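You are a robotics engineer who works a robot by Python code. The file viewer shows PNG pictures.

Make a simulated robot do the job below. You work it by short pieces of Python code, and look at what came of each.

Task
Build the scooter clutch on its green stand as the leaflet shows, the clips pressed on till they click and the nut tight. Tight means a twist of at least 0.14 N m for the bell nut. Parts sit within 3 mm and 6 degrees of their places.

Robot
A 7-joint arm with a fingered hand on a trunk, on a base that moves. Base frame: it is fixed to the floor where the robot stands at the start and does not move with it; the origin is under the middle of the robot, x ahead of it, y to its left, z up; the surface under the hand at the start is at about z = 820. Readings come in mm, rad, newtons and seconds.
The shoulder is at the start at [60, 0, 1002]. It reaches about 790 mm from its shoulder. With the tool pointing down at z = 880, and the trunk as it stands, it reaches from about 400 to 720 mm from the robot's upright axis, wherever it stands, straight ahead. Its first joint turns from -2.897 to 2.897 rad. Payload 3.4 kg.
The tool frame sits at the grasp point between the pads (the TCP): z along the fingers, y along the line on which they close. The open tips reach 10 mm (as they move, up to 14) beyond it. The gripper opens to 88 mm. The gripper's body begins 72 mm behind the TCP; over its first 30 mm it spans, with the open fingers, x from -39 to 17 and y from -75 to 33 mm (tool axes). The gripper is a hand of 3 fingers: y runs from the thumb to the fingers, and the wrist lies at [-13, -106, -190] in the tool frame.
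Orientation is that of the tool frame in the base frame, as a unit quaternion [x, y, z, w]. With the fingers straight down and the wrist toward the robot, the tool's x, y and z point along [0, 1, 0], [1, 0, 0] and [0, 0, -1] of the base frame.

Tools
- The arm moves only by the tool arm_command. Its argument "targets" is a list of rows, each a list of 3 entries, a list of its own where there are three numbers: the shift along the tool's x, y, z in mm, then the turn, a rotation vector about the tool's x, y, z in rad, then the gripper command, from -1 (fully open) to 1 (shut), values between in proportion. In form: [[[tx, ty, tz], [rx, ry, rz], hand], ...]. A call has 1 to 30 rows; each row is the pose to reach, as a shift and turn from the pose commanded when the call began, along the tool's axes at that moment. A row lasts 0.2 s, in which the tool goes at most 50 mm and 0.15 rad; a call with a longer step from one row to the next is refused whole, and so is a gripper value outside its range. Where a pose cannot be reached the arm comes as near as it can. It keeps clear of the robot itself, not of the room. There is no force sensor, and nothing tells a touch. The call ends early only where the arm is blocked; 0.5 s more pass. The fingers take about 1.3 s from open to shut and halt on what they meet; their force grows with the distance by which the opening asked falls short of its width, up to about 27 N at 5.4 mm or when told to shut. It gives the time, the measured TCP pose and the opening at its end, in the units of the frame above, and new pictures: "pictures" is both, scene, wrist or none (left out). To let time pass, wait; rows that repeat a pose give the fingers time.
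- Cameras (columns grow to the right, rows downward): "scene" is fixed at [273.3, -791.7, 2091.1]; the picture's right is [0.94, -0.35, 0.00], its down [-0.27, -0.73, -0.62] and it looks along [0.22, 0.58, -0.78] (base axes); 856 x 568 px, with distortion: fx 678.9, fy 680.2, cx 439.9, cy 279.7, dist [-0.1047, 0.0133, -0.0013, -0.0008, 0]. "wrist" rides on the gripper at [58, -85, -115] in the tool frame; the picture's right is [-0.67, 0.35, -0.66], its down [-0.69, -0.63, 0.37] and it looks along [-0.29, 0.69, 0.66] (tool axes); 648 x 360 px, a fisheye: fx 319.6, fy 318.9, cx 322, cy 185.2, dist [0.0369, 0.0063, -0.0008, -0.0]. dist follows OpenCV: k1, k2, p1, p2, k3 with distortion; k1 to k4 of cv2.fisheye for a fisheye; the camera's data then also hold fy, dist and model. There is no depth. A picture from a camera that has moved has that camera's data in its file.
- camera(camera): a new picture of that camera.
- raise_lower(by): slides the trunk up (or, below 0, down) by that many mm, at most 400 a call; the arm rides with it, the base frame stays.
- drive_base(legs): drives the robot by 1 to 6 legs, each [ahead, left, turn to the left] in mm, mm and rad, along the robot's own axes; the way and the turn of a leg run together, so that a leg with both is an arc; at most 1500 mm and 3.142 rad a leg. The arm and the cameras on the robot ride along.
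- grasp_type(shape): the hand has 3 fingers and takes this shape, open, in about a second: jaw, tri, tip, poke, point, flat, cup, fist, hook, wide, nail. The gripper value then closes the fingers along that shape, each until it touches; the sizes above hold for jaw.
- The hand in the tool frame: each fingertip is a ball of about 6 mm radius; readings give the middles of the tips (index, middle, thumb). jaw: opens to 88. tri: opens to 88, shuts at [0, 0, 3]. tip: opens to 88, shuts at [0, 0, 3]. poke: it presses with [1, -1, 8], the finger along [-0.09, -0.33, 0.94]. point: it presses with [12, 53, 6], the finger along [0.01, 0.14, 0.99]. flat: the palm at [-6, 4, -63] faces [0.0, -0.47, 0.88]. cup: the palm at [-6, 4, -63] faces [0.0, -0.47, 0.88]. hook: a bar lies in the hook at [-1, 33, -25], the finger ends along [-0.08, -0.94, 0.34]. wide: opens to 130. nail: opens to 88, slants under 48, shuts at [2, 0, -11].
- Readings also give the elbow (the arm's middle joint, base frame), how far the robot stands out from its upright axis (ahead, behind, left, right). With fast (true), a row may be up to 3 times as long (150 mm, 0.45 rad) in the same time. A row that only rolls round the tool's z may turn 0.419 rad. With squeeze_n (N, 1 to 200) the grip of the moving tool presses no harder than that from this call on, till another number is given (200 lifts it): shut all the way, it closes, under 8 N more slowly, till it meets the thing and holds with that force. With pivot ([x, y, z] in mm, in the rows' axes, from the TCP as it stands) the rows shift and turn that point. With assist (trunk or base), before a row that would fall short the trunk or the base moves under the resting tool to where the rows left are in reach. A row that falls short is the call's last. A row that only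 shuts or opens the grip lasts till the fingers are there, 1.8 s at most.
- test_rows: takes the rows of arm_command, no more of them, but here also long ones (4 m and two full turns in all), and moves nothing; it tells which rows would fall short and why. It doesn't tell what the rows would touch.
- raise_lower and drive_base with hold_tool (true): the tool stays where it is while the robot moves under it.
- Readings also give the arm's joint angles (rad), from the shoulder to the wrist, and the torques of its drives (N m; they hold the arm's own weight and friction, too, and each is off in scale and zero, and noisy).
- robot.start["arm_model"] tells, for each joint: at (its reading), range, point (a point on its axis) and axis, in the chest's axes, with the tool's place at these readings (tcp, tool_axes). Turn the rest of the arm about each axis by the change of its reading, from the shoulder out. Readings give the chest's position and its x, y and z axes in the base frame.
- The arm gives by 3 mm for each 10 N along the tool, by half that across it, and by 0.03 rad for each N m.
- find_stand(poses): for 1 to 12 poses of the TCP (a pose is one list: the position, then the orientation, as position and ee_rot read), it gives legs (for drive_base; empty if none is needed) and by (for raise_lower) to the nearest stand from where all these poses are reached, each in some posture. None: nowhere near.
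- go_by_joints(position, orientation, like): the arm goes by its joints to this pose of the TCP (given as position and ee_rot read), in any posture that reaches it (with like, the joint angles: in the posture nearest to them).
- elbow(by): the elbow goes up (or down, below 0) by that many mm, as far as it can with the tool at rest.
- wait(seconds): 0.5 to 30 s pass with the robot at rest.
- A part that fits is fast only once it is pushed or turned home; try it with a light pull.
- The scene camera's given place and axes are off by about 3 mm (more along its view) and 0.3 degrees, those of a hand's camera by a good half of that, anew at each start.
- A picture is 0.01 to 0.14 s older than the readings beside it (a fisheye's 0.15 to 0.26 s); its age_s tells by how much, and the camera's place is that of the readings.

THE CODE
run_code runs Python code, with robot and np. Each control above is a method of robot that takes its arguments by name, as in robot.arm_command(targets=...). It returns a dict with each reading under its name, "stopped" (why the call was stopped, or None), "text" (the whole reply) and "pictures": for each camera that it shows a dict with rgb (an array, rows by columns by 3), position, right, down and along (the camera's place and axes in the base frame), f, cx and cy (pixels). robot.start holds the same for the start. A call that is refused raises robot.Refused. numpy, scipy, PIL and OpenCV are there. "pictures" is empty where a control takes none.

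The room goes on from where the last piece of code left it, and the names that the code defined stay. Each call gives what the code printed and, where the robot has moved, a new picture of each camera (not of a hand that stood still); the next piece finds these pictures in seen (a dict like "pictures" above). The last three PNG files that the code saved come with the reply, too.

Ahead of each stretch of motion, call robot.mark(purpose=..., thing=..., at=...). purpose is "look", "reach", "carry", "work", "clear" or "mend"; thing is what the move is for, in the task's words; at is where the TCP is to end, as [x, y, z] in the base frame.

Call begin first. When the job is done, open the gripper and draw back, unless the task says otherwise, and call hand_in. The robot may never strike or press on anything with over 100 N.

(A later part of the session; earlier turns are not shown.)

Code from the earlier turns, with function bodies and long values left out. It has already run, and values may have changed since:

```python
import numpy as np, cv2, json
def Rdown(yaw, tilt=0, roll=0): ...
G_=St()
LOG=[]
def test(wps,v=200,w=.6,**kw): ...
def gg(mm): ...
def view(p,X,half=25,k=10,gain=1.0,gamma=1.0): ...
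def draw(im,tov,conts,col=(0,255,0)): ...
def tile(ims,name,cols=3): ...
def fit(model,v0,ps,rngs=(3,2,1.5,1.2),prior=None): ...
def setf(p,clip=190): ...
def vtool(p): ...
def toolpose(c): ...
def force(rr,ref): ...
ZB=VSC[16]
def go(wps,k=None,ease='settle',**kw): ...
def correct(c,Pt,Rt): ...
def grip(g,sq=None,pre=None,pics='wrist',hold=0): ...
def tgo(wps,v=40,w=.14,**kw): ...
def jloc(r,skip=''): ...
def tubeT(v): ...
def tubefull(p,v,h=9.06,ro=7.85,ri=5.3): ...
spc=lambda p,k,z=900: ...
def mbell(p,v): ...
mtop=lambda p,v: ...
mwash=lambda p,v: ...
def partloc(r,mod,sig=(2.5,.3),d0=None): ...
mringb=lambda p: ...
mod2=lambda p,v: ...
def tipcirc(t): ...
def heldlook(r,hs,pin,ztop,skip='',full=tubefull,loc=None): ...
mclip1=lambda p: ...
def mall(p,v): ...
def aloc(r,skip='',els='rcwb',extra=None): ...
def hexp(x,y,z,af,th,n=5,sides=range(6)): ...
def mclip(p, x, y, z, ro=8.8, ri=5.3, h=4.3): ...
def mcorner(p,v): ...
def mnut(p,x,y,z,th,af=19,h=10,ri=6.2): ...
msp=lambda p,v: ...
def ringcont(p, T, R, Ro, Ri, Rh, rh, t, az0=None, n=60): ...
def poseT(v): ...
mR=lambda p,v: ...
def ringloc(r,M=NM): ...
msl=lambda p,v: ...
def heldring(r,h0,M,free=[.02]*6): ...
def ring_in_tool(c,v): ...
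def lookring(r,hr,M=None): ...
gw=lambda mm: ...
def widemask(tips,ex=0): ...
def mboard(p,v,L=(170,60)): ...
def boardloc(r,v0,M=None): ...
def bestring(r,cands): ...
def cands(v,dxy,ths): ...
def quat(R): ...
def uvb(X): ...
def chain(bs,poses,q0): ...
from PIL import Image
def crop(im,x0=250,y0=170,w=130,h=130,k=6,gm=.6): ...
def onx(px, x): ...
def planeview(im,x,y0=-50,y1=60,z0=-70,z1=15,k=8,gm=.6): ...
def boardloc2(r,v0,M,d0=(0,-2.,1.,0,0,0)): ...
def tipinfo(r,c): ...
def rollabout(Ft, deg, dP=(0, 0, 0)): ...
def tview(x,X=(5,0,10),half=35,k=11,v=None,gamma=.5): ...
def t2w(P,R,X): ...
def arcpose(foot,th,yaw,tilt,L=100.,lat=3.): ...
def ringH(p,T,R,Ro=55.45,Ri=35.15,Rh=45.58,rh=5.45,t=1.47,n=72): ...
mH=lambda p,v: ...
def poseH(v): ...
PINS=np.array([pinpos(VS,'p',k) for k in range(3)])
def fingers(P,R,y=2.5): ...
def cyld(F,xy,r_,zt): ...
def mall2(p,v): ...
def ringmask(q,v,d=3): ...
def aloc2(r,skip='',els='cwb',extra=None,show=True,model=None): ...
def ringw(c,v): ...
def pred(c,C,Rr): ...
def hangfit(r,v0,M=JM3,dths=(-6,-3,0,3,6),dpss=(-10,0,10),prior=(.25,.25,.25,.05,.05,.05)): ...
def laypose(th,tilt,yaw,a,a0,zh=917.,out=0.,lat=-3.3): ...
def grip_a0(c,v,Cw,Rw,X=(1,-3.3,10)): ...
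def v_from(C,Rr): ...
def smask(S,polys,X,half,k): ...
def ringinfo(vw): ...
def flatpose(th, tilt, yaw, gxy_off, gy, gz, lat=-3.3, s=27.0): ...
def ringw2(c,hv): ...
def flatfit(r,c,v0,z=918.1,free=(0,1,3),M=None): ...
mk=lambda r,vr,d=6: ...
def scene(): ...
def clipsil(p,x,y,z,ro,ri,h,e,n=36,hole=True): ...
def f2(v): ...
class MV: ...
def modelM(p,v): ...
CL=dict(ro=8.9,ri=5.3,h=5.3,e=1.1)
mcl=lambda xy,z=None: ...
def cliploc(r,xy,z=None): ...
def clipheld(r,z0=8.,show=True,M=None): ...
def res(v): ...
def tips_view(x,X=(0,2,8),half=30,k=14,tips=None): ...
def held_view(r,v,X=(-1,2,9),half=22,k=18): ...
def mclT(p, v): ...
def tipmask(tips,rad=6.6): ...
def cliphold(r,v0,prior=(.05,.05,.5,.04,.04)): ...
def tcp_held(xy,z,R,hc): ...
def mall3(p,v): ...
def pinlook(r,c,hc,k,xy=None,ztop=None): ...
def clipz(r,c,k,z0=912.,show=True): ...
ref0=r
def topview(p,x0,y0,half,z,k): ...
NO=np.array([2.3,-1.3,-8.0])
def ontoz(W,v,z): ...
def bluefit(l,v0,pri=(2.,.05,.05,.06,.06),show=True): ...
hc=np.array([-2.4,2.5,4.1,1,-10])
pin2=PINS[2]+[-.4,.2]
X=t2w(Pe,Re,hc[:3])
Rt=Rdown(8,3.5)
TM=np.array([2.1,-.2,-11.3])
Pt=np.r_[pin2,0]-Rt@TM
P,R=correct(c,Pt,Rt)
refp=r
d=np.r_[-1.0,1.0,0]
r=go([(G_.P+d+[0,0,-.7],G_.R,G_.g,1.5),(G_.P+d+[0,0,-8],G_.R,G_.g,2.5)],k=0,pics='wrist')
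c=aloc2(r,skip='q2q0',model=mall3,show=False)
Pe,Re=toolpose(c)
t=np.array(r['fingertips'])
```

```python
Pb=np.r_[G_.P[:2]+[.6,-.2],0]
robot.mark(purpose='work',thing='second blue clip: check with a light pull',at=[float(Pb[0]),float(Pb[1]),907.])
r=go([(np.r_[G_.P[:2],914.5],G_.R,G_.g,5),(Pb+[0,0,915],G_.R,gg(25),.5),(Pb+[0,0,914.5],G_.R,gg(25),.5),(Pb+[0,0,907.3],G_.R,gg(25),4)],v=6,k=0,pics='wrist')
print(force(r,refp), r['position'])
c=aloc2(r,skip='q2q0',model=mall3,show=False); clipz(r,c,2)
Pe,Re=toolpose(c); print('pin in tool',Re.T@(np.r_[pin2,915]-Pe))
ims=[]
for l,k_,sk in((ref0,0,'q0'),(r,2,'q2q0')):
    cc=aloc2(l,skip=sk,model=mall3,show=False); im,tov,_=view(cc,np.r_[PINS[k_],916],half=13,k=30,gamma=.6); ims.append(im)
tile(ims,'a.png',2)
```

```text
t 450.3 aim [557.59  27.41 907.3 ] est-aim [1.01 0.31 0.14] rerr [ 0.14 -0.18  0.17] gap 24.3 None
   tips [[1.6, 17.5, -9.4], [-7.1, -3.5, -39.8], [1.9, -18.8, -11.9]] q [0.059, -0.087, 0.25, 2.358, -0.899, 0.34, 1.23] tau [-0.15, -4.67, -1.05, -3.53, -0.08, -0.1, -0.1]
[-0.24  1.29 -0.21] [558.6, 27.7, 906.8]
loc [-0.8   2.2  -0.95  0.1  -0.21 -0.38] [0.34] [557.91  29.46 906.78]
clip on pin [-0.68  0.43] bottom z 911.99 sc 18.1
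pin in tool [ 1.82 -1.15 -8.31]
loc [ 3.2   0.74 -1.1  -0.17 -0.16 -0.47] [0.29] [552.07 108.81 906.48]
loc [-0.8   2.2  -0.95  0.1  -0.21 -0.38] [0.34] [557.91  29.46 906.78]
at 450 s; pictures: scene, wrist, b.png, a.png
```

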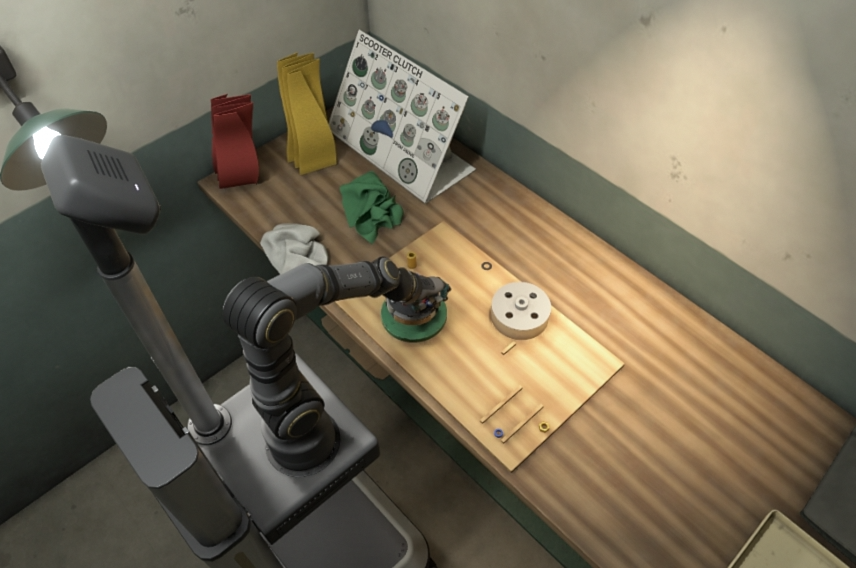

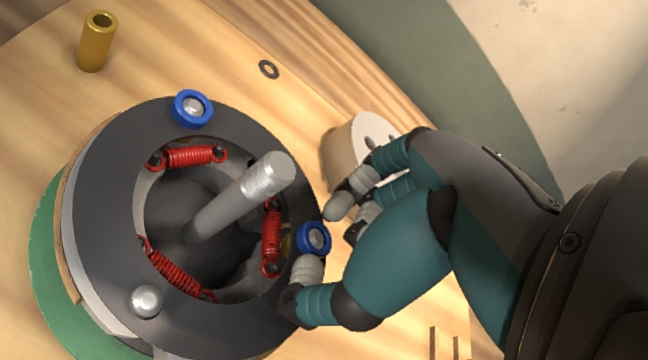

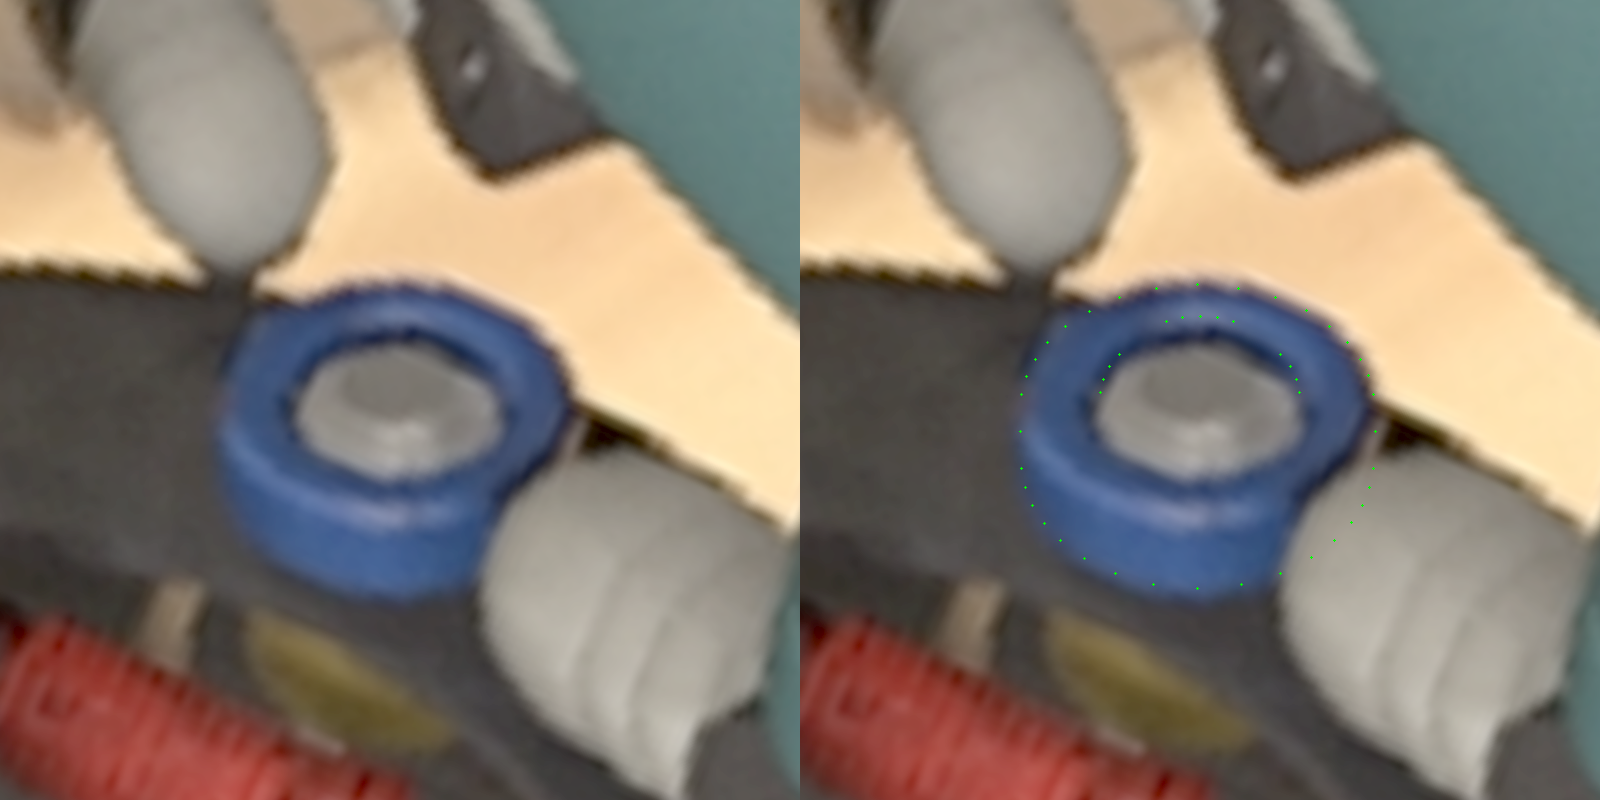

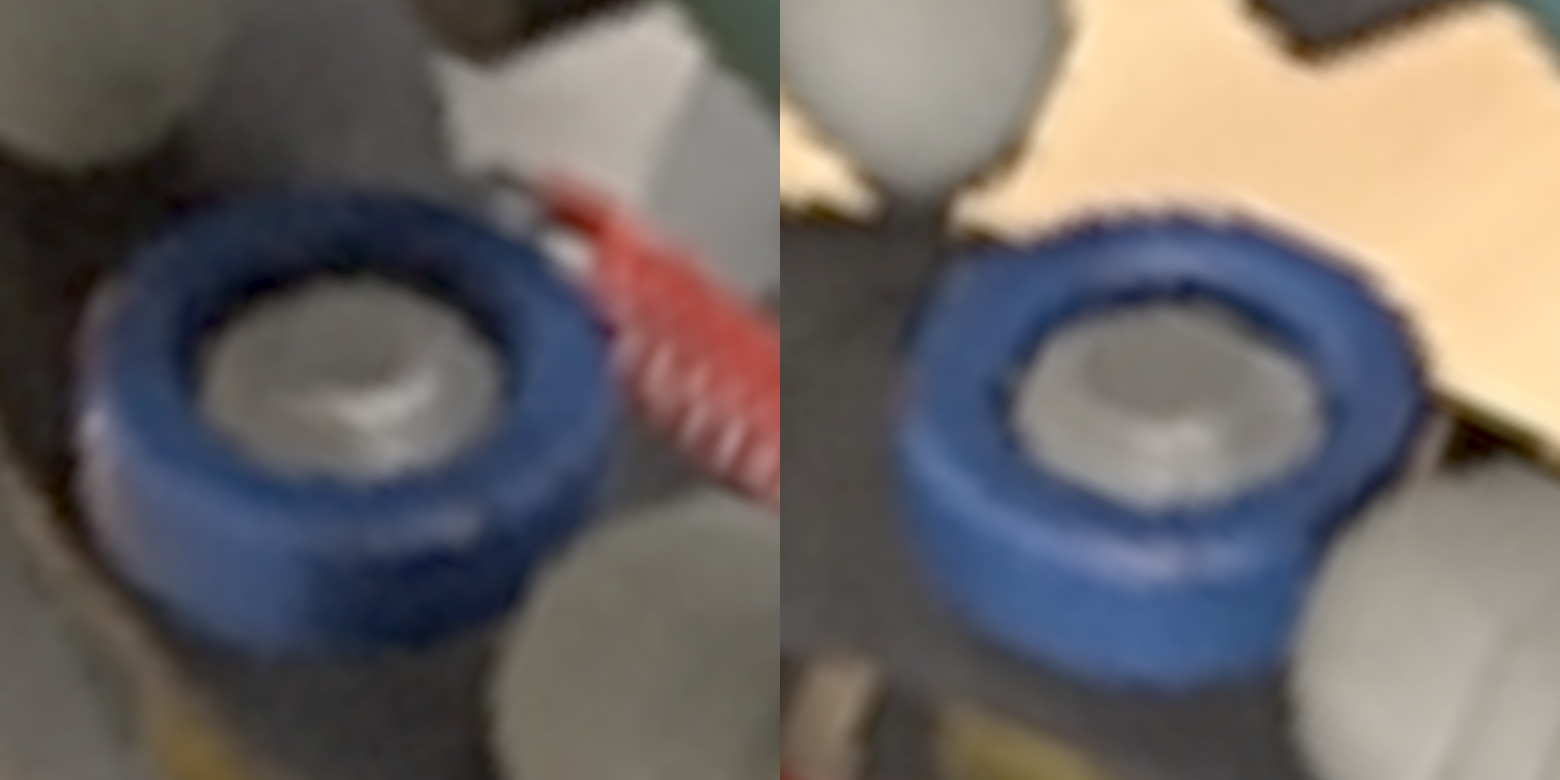

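```python
ref2=r
r1=grip(1,sq=8,pre=[-.7,-.1,-1.3],hold=1)
print(force(r1,ref2), r1['position'])
c1=aloc2(r1,skip='q2q0',model=mall3,show=False); clipz(r1,c1,2); Image.open('b.png').save('a.png')
r=go([(G_.P+[0,0,5.5],G_.R,G_.g)],v=1.5,k=0,pics='wrist')
print(force(r,ref2), r['position'])
c=aloc2(r,skip='q2q0',model=mall3,show=False); clipz(r,c,2)
```

```text
t 451.9 gap 14.6 tips [[1.9, 12.0, -11.5], [-7.0, -3.9, -43.4], [1.6, -12.3, -13.1]] None
[ 2.16 -0.36 -0.34] [557.3, 26.6, 906.8]
loc [-1.18  2.19 -1.69  0.09 -0.4  -0.45] [0.32] [556.73  28.62 905.68]
clip on pin [-0.53  0.68] bottom z 911.91 sc 13.2
t 453.4 aim [556.89  27.31 911.5 ] est-aim [ 1.1   0.79 -2.16] rerr [-0.04  0.13  0.01] gap 11.3 None
   tips [[1.7, 11.2, -10.6], [-7.0, -2.4, -48.8], [2.4, -12.7, -10.6]] q [0.054, -0.096, 0.246, 2.356, -0.874, 0.347, 1.206] tau [-1.07, -6.08, 0.85, -6.01, -0.16, -0.52, 0.15]
[ 2.5  -1.67 -6.63] [558.4, 27.9, 908.9]
loc [-1.62  1.09 -1.5   0.08 -0.36 -0.37] [0.34] [556.78  28.71 908.41]
clip on pin [-0.35  0.47] bottom z 911.61 sc 10.8
at 453 s; pictures: scene, wrist, a.png, b.png
```

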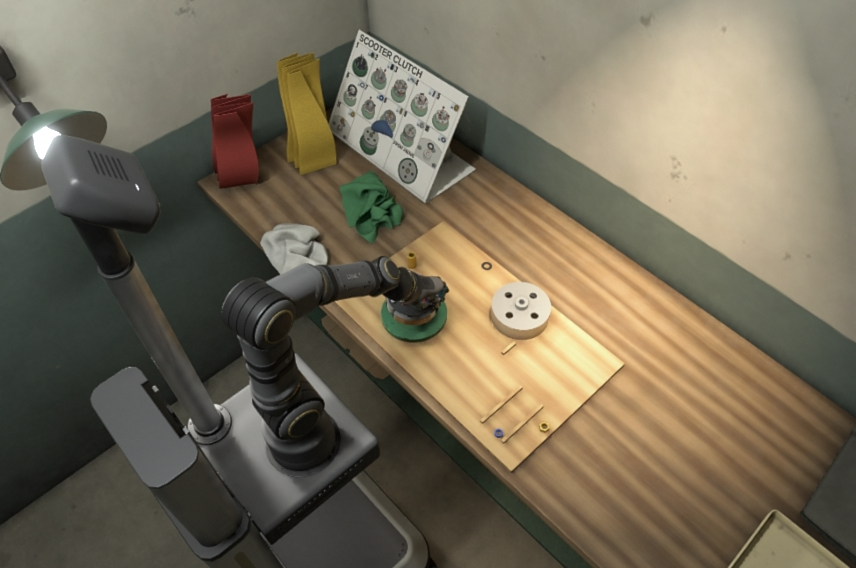

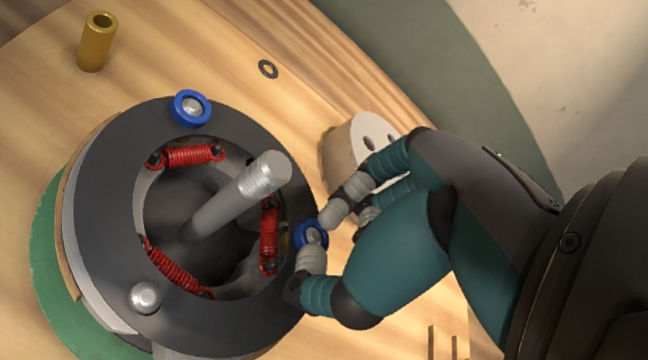

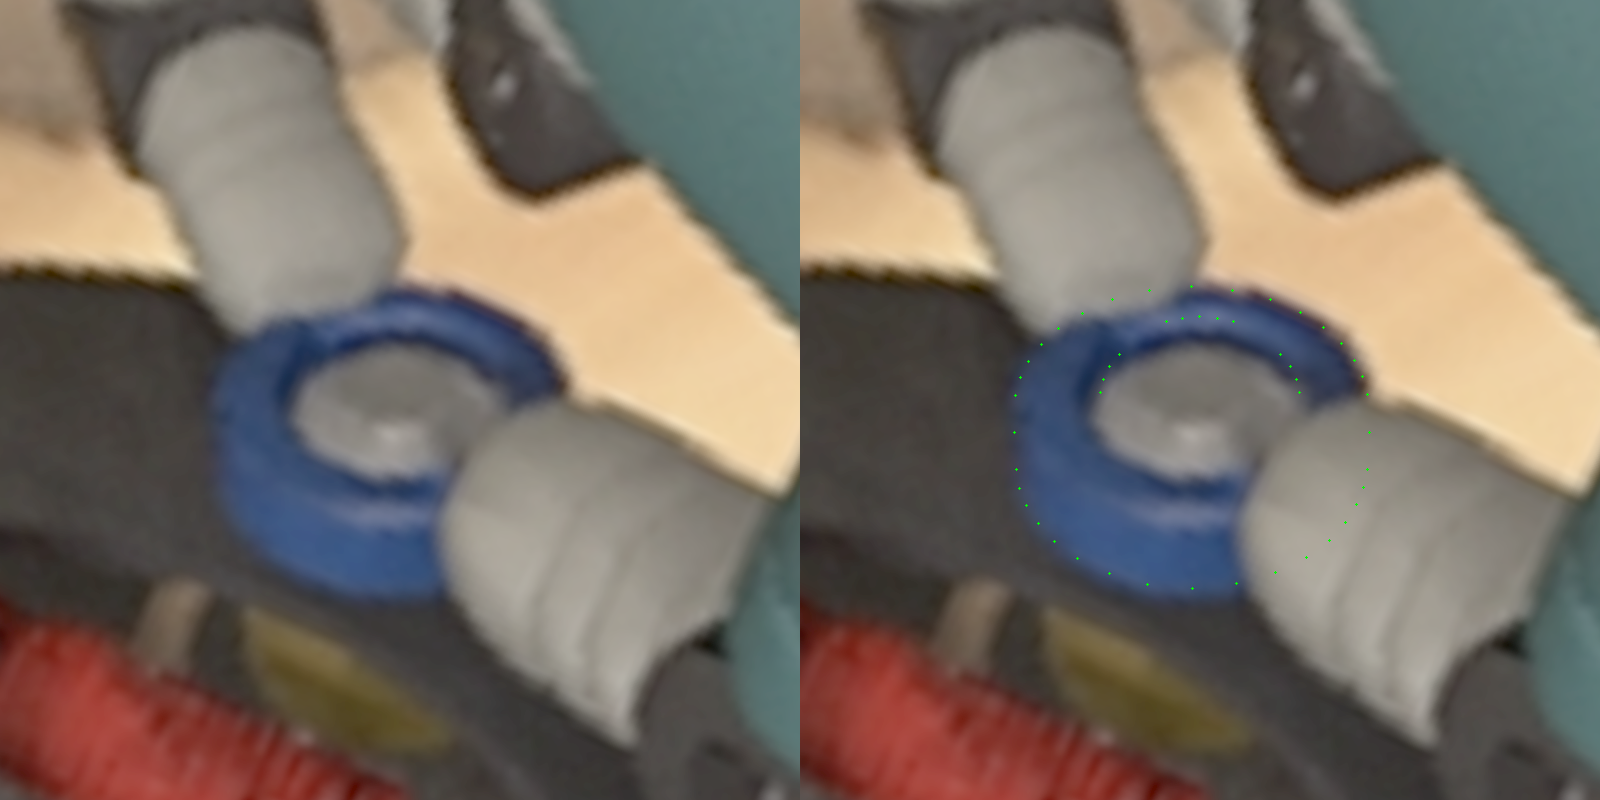

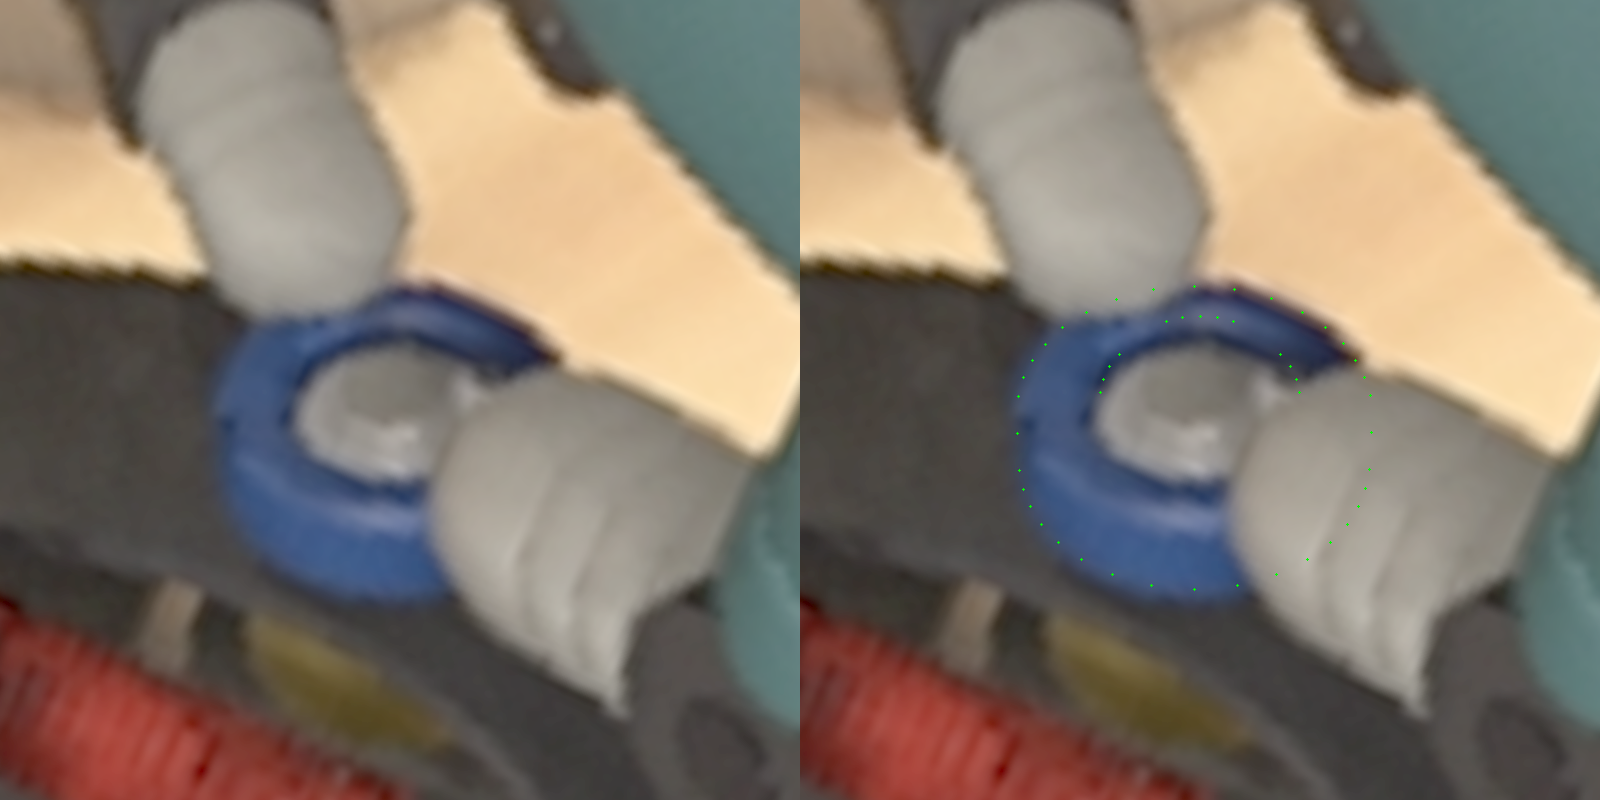

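```python
for yaw in(8,15,22):
  for y2 in(-50,-83):
    print(yaw,y2,test([(G_.P+[8,-12,35],G_.R,gg(29)),([585,-120,920],Rdown(yaw,4),gg(29)),([595,-269,850],Rdown(yaw,4),gg(29)),([595,-269,825],Rdown(yaw,4),gg(29)),([590,-250,880],Rdown(yaw,4),1),([500,-70,935],Rdown((yaw+y2*2)/3,4),1),([484,62,920],Rdown(y2,4),1),([484,62,903],Rdown(y2,4),1)])[:60])
vS=None
m=lambda p,v: clipsil(p,v[0],v[1],ZB,hole=False,**CL)
S=scene(); v,e=fit(m,[594,-267],[S],rngs=(2,1.5,1.2)); print(v)
```

```text
8 -50 would fall short: row 4, 5 (row 4: joint 4 at its end (1 is 
8 -83 would fall short: row 4 (row 4: joint 4 at its end (1 is at 
15 -50 would fall short: row 4, 5 (row 4: joint 4 at its end (1 is 
15 -83 would fall short: row 4 (row 4: joint 4 at its end (1 is at 
22 -50 would fall short: row 4, 5 (row 4: joint 4 at its end (1 is 
22 -83 would fall short: row 4, 5 (row 4: joint 4 at its end (1 is 
[ 593.5 -269.7]
at 453 s; pictures: scene, wrist
```

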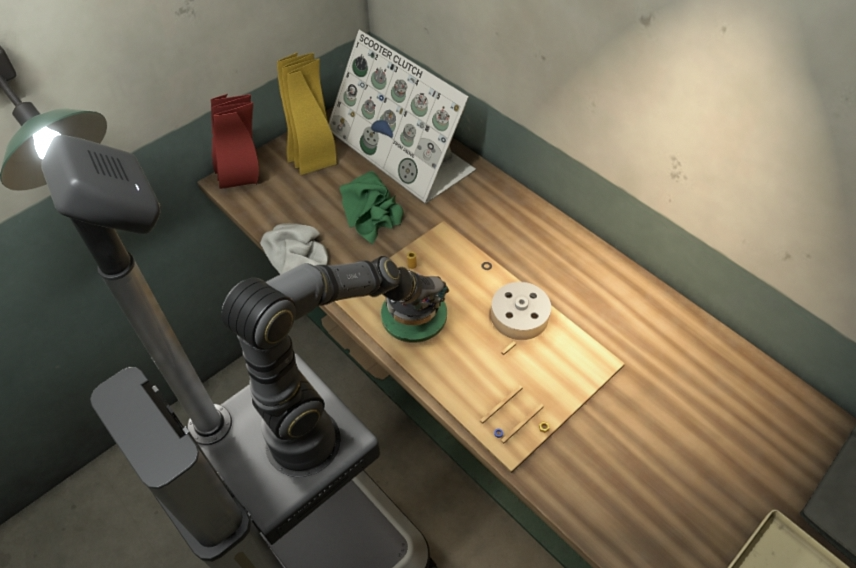

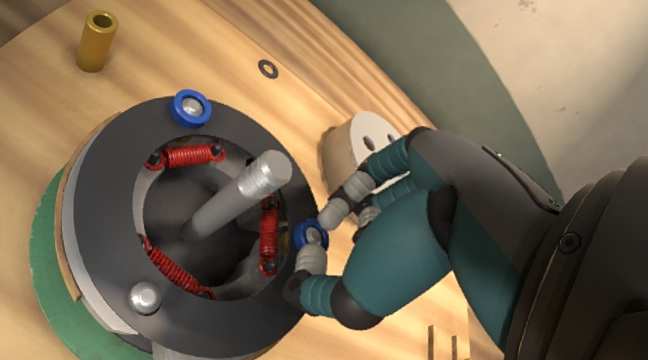

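```python
for yaw in(8,22,-20,-45,-70,-100,-130,-158):
    print(yaw,test([(G_.P+[8,-12,35],G_.R,gg(29)),([600,-120,920],Rdown(yaw/2,4),gg(29)),([595,-269,850],Rdown(yaw,4),gg(29)),([595,-269,824],Rdown(yaw,4),gg(29))])[:420]); print()
print(robot.start['arm_model'])
```

```text
8 every row is in reach
fingertips at the last pose, as now bent (base frame): [[606.0, -266.0, 835.0], [592.0, -277.0, 873.0], [583.0, -269.0, 835.0]]

22 every row is in reach
fingertips at the last pose, as now bent (base frame): [[605.0, -264.0, 835.0], [594.0, -278.0, 873.0], [583.0, -273.0, 835.0]]

-20 every row is in reach
fingertips at the last pose, as now bent (base frame): [[607.0, -271.0, 835.0], [589.0, -274.0, 873.0], [584.0, -263.0, 835.0]]

-45 every row is in reach
fingertips at the last pose, as now bent (base frame): [[605.0, -275.0, 835.0], [588.0, -271.0, 873.0], [588.0, -258.0, 835.0]]

-70 every row is in reach
fingertips at the last pose, as now bent (base frame): [[602.0, -278.0, 835.0], [588.0, -267.0, 873.0], [594.0, -256.0, 835.0]]

-100 every row is in reach
fingertips at the last pose, as now bent (base frame): [[597.0, -280.0, 835.0], [591.0, -263.0, 873.0], [601.0, -256.0, 835.0]]

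-130 every row is in reach
fingertips at the last pose, as now bent (base frame): [[592.0, -279.0, 835.0], [595.0, -261.0, 873.0], [607.0, -260.0, 835.0]]

-158 every row is in reach
fingertips at the last pose, as now bent (base frame): [[588.0, -275.0, 835.0], [599.0, -261.0, 873.0], [610.0, -266.0, 835.0]]

{'at': [0.24679, -0.04817, -0.0562, 1.309, 0.18727, 1.26257, -0.30369], 'range': [[-2.86234, 2.86234], [-1.46608, 2.05949], [-2.56563, 2.56563], [0.03491, 2.56563], [-2.86234, 2.86234], [-2.00713, 2.00713], [-3.00197, 3.00197]], 'point': [[60.4, -0.4, -153.2], [60.5, -0.4, 0.3], [56.9, 0.5, 78.4], [81.1, -7.7, 262.0], [161.5, -33.0, 324.9], [353.4, -93.2, 389.2], [395.5, -93.2, 333.3]], 'axis': [[-0.0005, 0.0004, -1.0], [0.2444, 0.9697, 0.0003], [-0.0462, 0.0114, 0.9989], [0.2984, 0.9544, 0.003], [0.9089, -0.2851, 0.3044], [0.239, 0.9542, 0.1802], [0.6014, 0.0003, -0.7989]], 'slides': [False, False, False, False, False, False, False], 'tcp': [459.2, -80.5, 199.4], 'tool_axes': [[0.0001, 1.0, 0.0004], [1.0, -0.0001, -0.0005], [-0.0005, 0.0004, -1.0]]}
at 453 s; pictures: scene, wrist
```

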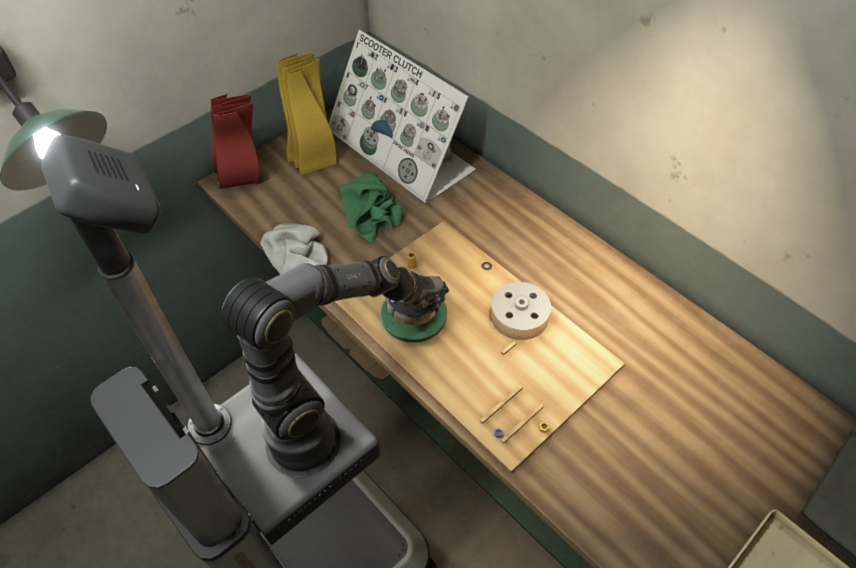

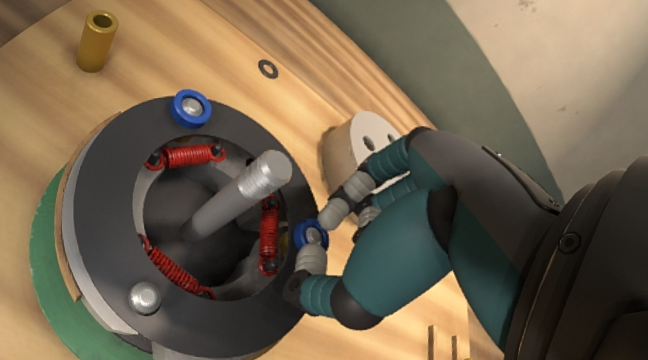

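```python
for yaw in(14,):
  for y2 in(-50,-65,-83):
    print(yaw,y2,test([(G_.P+[8,-12,35],G_.R,gg(29)),([600,-120,920],Rdown(yaw,4),gg(29)),([595,-269,850],Rdown(yaw,4),gg(29)),([595,-269,825],Rdown(yaw,4),gg(29)),([595,-250,870],Rdown(yaw-5,4),1),([570,-120,920],Rdown((yaw+y2)/2-10,4),1),([505,0,935],Rdown(y2,4),1),([484,62,920],Rdown(y2,4),1),([484,62,903],Rdown(y2,4),1)],v=45,w=.14)[:300])
```

```text
14 -50 every row is in reach
fingertips at the last pose, as now bent (base frame): [[492.0, 55.0, 914.0], [476.0, 61.0, 952.0], [477.0, 73.0, 913.0]]
14 -65 every row is in reach
fingertips at the last pose, as now bent (base frame): [[491.0, 53.0, 914.0], [476.0, 63.0, 952.0], [480.0, 74.0, 913.0]]
14 -83 every row is in reach
fingertips at the last pose, as now bent (base frame): [[488.0, 51.0, 914.0], [477.0, 66.0, 952.0], [485.0, 75.0, 913.0]]
at 453 s; pictures: scene, wrist
```

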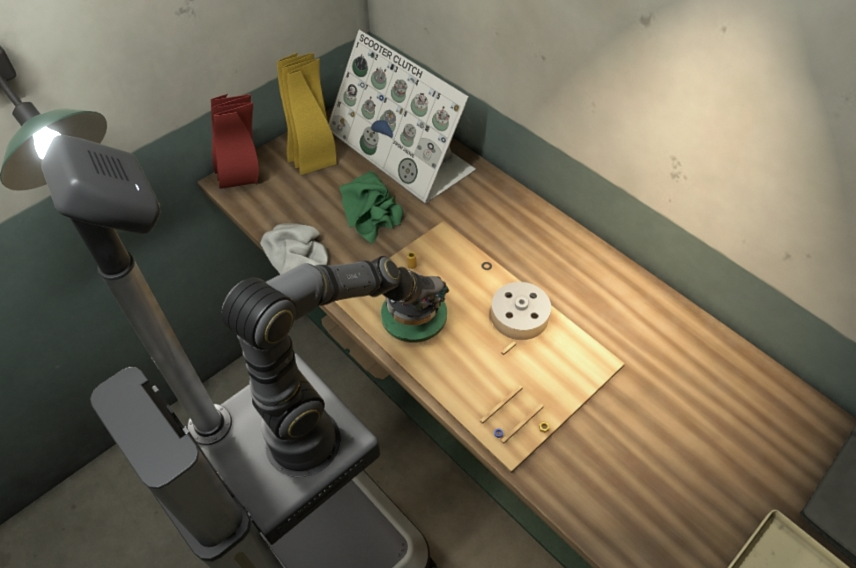

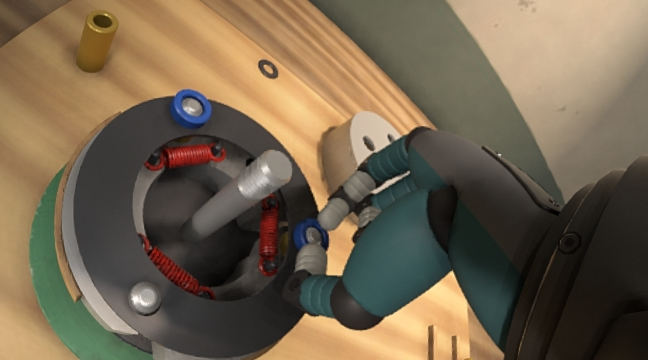

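```python
Rt=Rdown(18,4); Pt=np.r_[593.3,-269,833]-Rt@NO+[0,0,12.5]
robot.mark(purpose='clear',thing='second blue clip',at=(G_.P+[0,0,4]).round(1).tolist())
r=go([(G_.P+[0,0,-.5],G_.R,gg(25),.4)],k=0,pics=None,squeeze_n=200,ease=False)
robot.mark(purpose='reach',thing='third blue clip',at=Pt.round(1).tolist())
r=tgo([(G_.P+[3,-5,16],G_.R,gg(29),14),([600,-90,925],Rdown(10,4),gg(29)),(Pt+[2,15,30],Rt,gg(29)),(Pt,Rt,gg(29),15)],v=42)
vc=cliploc(r,(593.3,-269)); refh=r
```

```text
t 454.7 aim [556.89  27.31 911.  ] est-aim [ 0.51 -0.21 -1.  ] rerr [-0.03 -0.04  0.09] gap 24.0 None
   tips [[0.8, 17.6, -9.1], [-6.9, -3.5, -40.9], [0.4, -19.0, -11.1]] q [0.054, -0.099, 0.246, 2.356, -0.869, 0.349, 1.201] tau [-0.36, -5.47, -0.54, -4.54, -0.1, -0.19, 0.0]
t 457.6 aim [ 595.77 -270.61  837.61] est-aim [ 1.5  -0.    1.33] rerr [ 0.12 -0.17  0.33] gap 27.7 None
   tips [[0.8, 20.2, -10.8], [-6.6, -3.1, -40.1], [1.4, -21.3, -11.1]] q [-1.101, -0.6, -1.948, 2.227, 0.108, 0.216, -1.073] tau [-0.71, 6.33, 3.92, -3.06, 0.04, -0.24, 0.03]
clip [ 592.91 -268.93  833.53] sc 31.0 in tool [ 2.96 -4.    5.13]
at 458 s; pictures: scene, wrist, b.png
```

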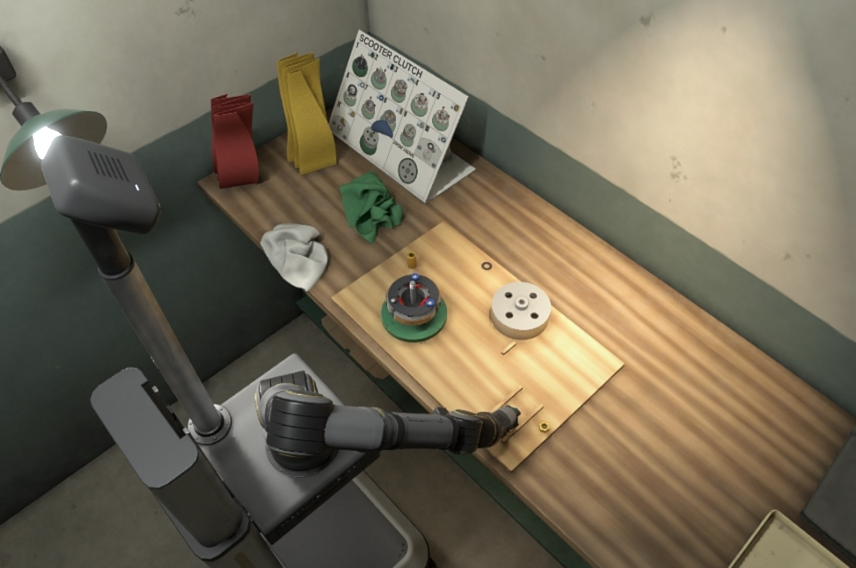

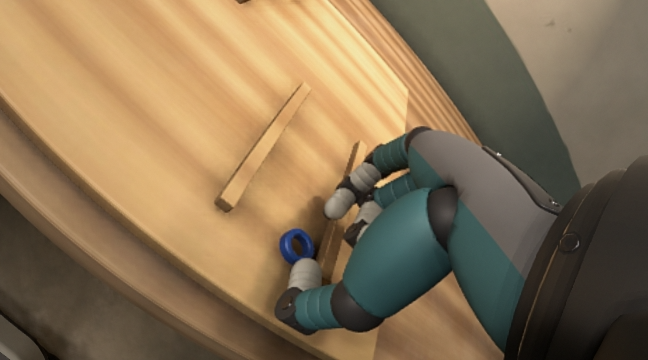

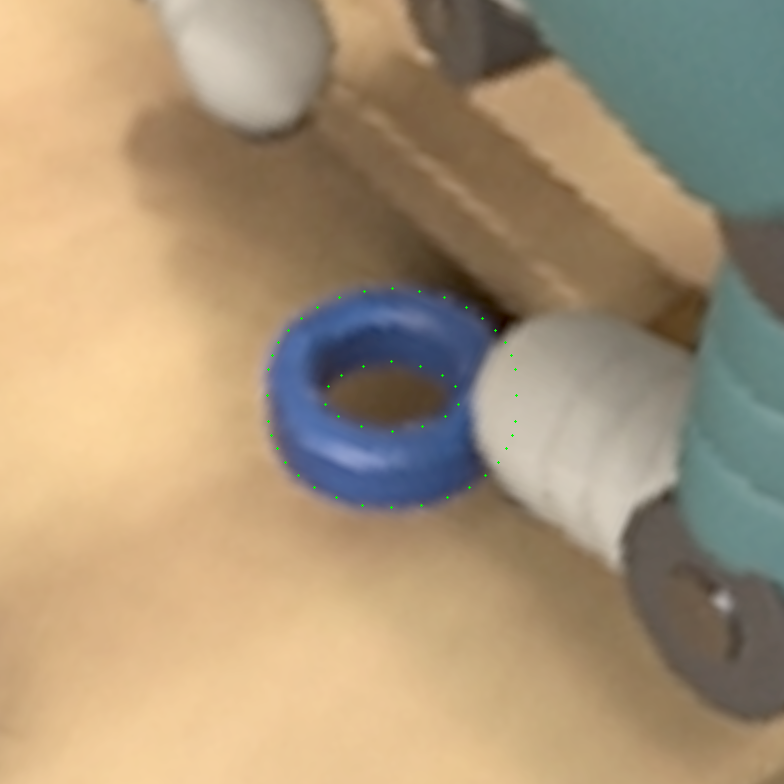

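```python
v2=ontoz(r['W'],vc,833.0); Pt=v2-Rt@NO
P,R=correct(r['W'],Pt,Rt); print(v2,P-G_.P)
r=go([(np.r_[P[:2],G_.P[2]-5],R,gg(29),5),(P,R,gg(29),4)],k=0,pics='wrist')
print(force(r,refh))
vc=cliploc(r,v2[:2],z=833)
```

```text
[ 593.39 -269.05  833.  ] [ -1.41  -0.05 -13.83]
t 459.2 aim [ 595.41 -270.66  824.71] est-aim [-0.44  0.35  2.52] rerr [-0.37  0.05  0.18] gap 27.9 None
   tips [[0.8, 20.2, -10.8], [-6.6, -3.1, -40.1], [0.9, -21.0, -12.1]] q [-1.143, -0.614, -1.995, 2.236, 0.093, 0.175, -1.07] tau [-0.9, 6.92, 2.42, -2.45, -0.01, -0.16, -0.03]
[-0.43  0.6   4.51]
clip [ 591.41 -268.17  834.63] sc 31.7 in tool [ 3.09 -2.24 -7.59]
at 459 s; pictures: scene, wrist, b.png
```

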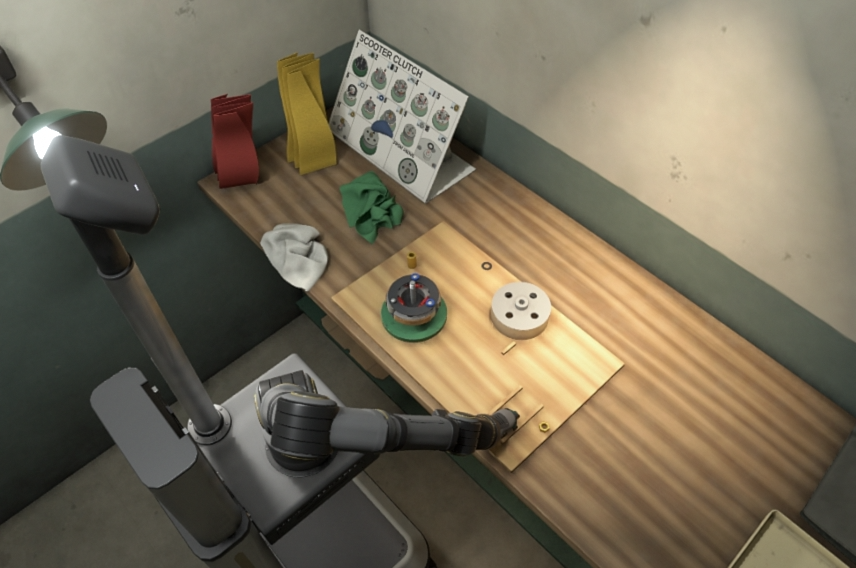

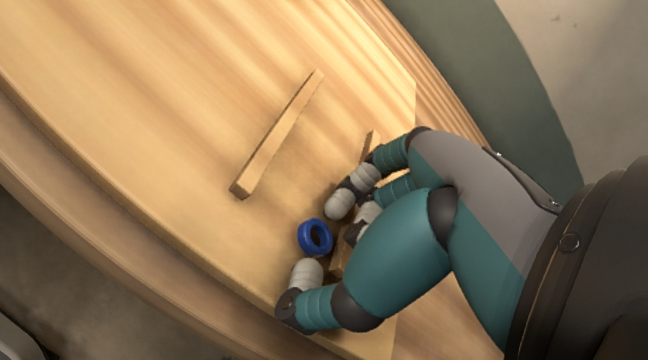

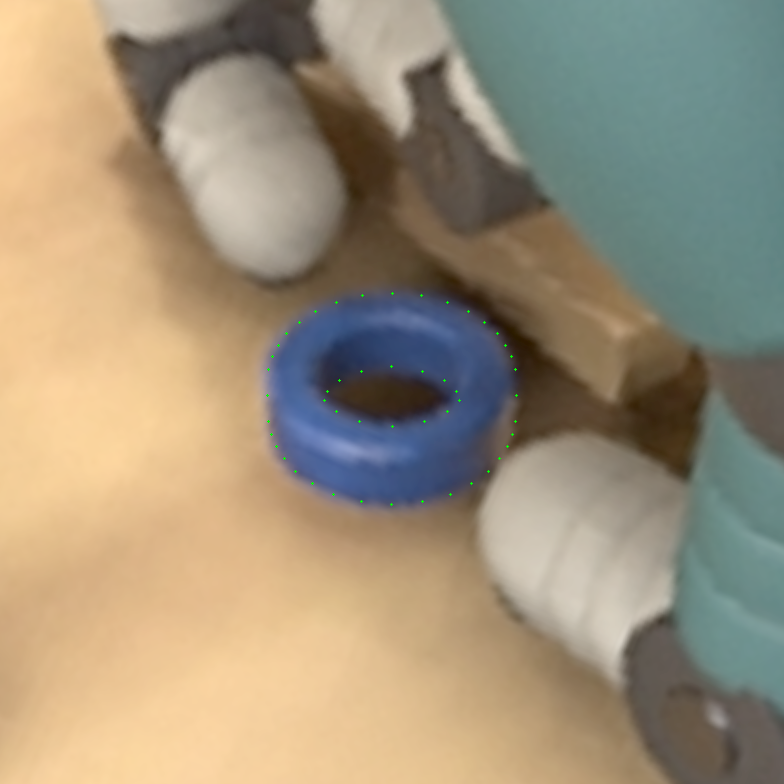

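```python
r=grip(1,sq=5,hold=1)
robot.mark(purpose='carry',thing='third blue clip',at=[float(PINS[1][0]),float(PINS[1][1]),917.])
r=go([(G_.P+[0,0,16],G_.R,1,6)],k=.4,pics='wrist')
hc=cliphold(r,(-2.5,2.0,5.7,-1,3.5))
for y2 in(-55,-70,-83):
    print(y2,test([(G_.P+[0,15,30],Rdown(12,4),1),([570,-120,920],Rdown((18+y2)/2-10,4),1),([505,0,935],Rdown(y2,4),1),([484,62,920],Rdown(y2,4),1),([484,62,903],Rdown(y2,4),1)],v=35,w=.12)[:300])
```

```text
t 460.6 gap 12.4 tips [[2.2, 10.4, -10.5], [-7.0, -3.6, -42.4], [1.4, -14.6, -11.8]] None
t 461.9 aim [ 595.41 -270.66  840.71] est-aim [-0.15  1.01 -0.55] rerr [-0.2   0.08  0.03] gap 10.7 None
   tips [[2.8, 9.3, -10.9], [-6.9, -3.3, -46.0], [2.2, -15.3, -11.1]] q [-1.098, -0.583, -1.941, 2.238, 0.108, 0.208, -1.058] tau [-0.19, 6.91, 4.53, -3.07, 0.1, -0.19, 0.0]
held [-5.15  5.96  7.49  0.84 -0.07] sc 22.9
-55 every row is in reach
fingertips at the last pose, as now bent (base frame): [[491.0, 56.0, 913.0], [476.0, 62.0, 948.0], [478.0, 75.0, 913.0]]
-70 every row is in reach
fingertips at the last pose, as now bent (base frame): [[490.0, 54.0, 913.0], [476.0, 65.0, 948.0], [482.0, 77.0, 913.0]]
-83 every row is in reach
fingertips at the last pose, as now bent (base frame): [[488.0, 53.0, 913.0], [477.0, 67.0, 948.0], [485.0, 77.0, 913.0]]
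at 462 s; pictures: scene, wrist, b.png
```

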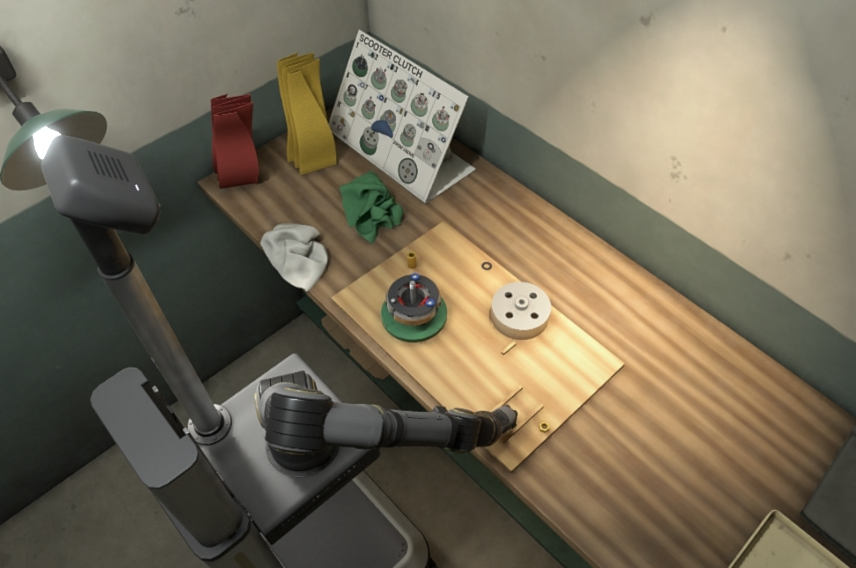

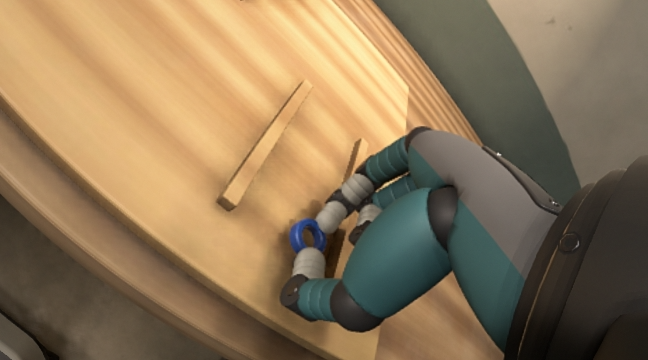

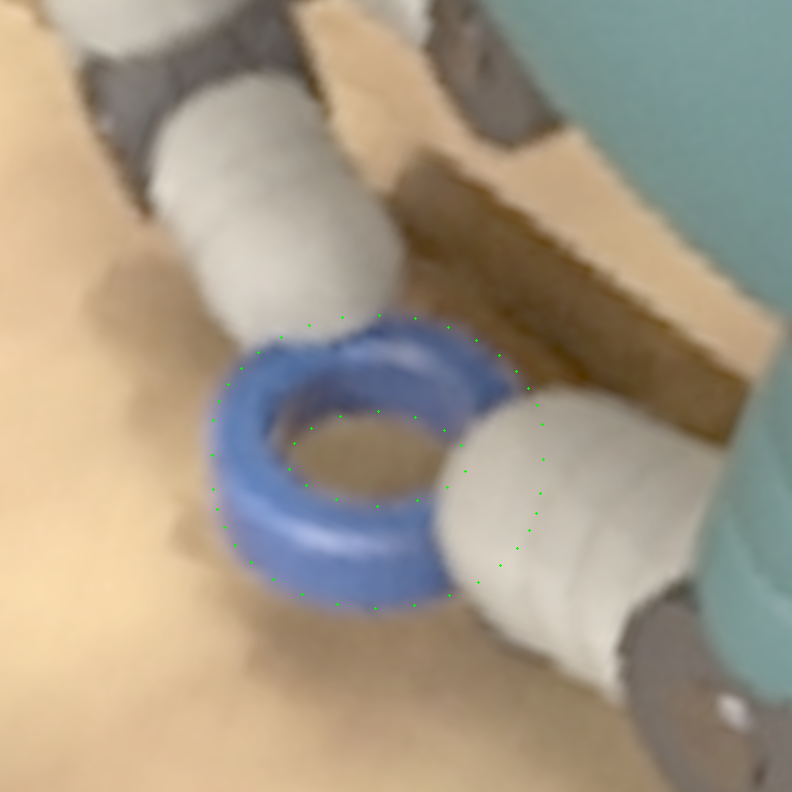

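```python
import time
ims=[]; ls=[LOG[-2],r]
for i in range(2):
    time.sleep(.8); cam=robot.camera(camera='wrist'); print(cam['taken'])
    r2=dict(r); W2=dict(r['W']); W2['rgb']=cam['pictures']['wrist']['rgb']; setf(W2,200); r2['W']=W2; ls.append(r2)
for l in ls:
    q=vtool(l['W']); im,tov,_=view(q,[-2,2,8],half=18,k=20,gamma=.6)
    draw(im,tov,mclT(q,[-2.5,2,5.7,0,0])); ims.append(im)
tile(ims,'a.png',2)
```

```text
at 462 s; pictures: a.png
```

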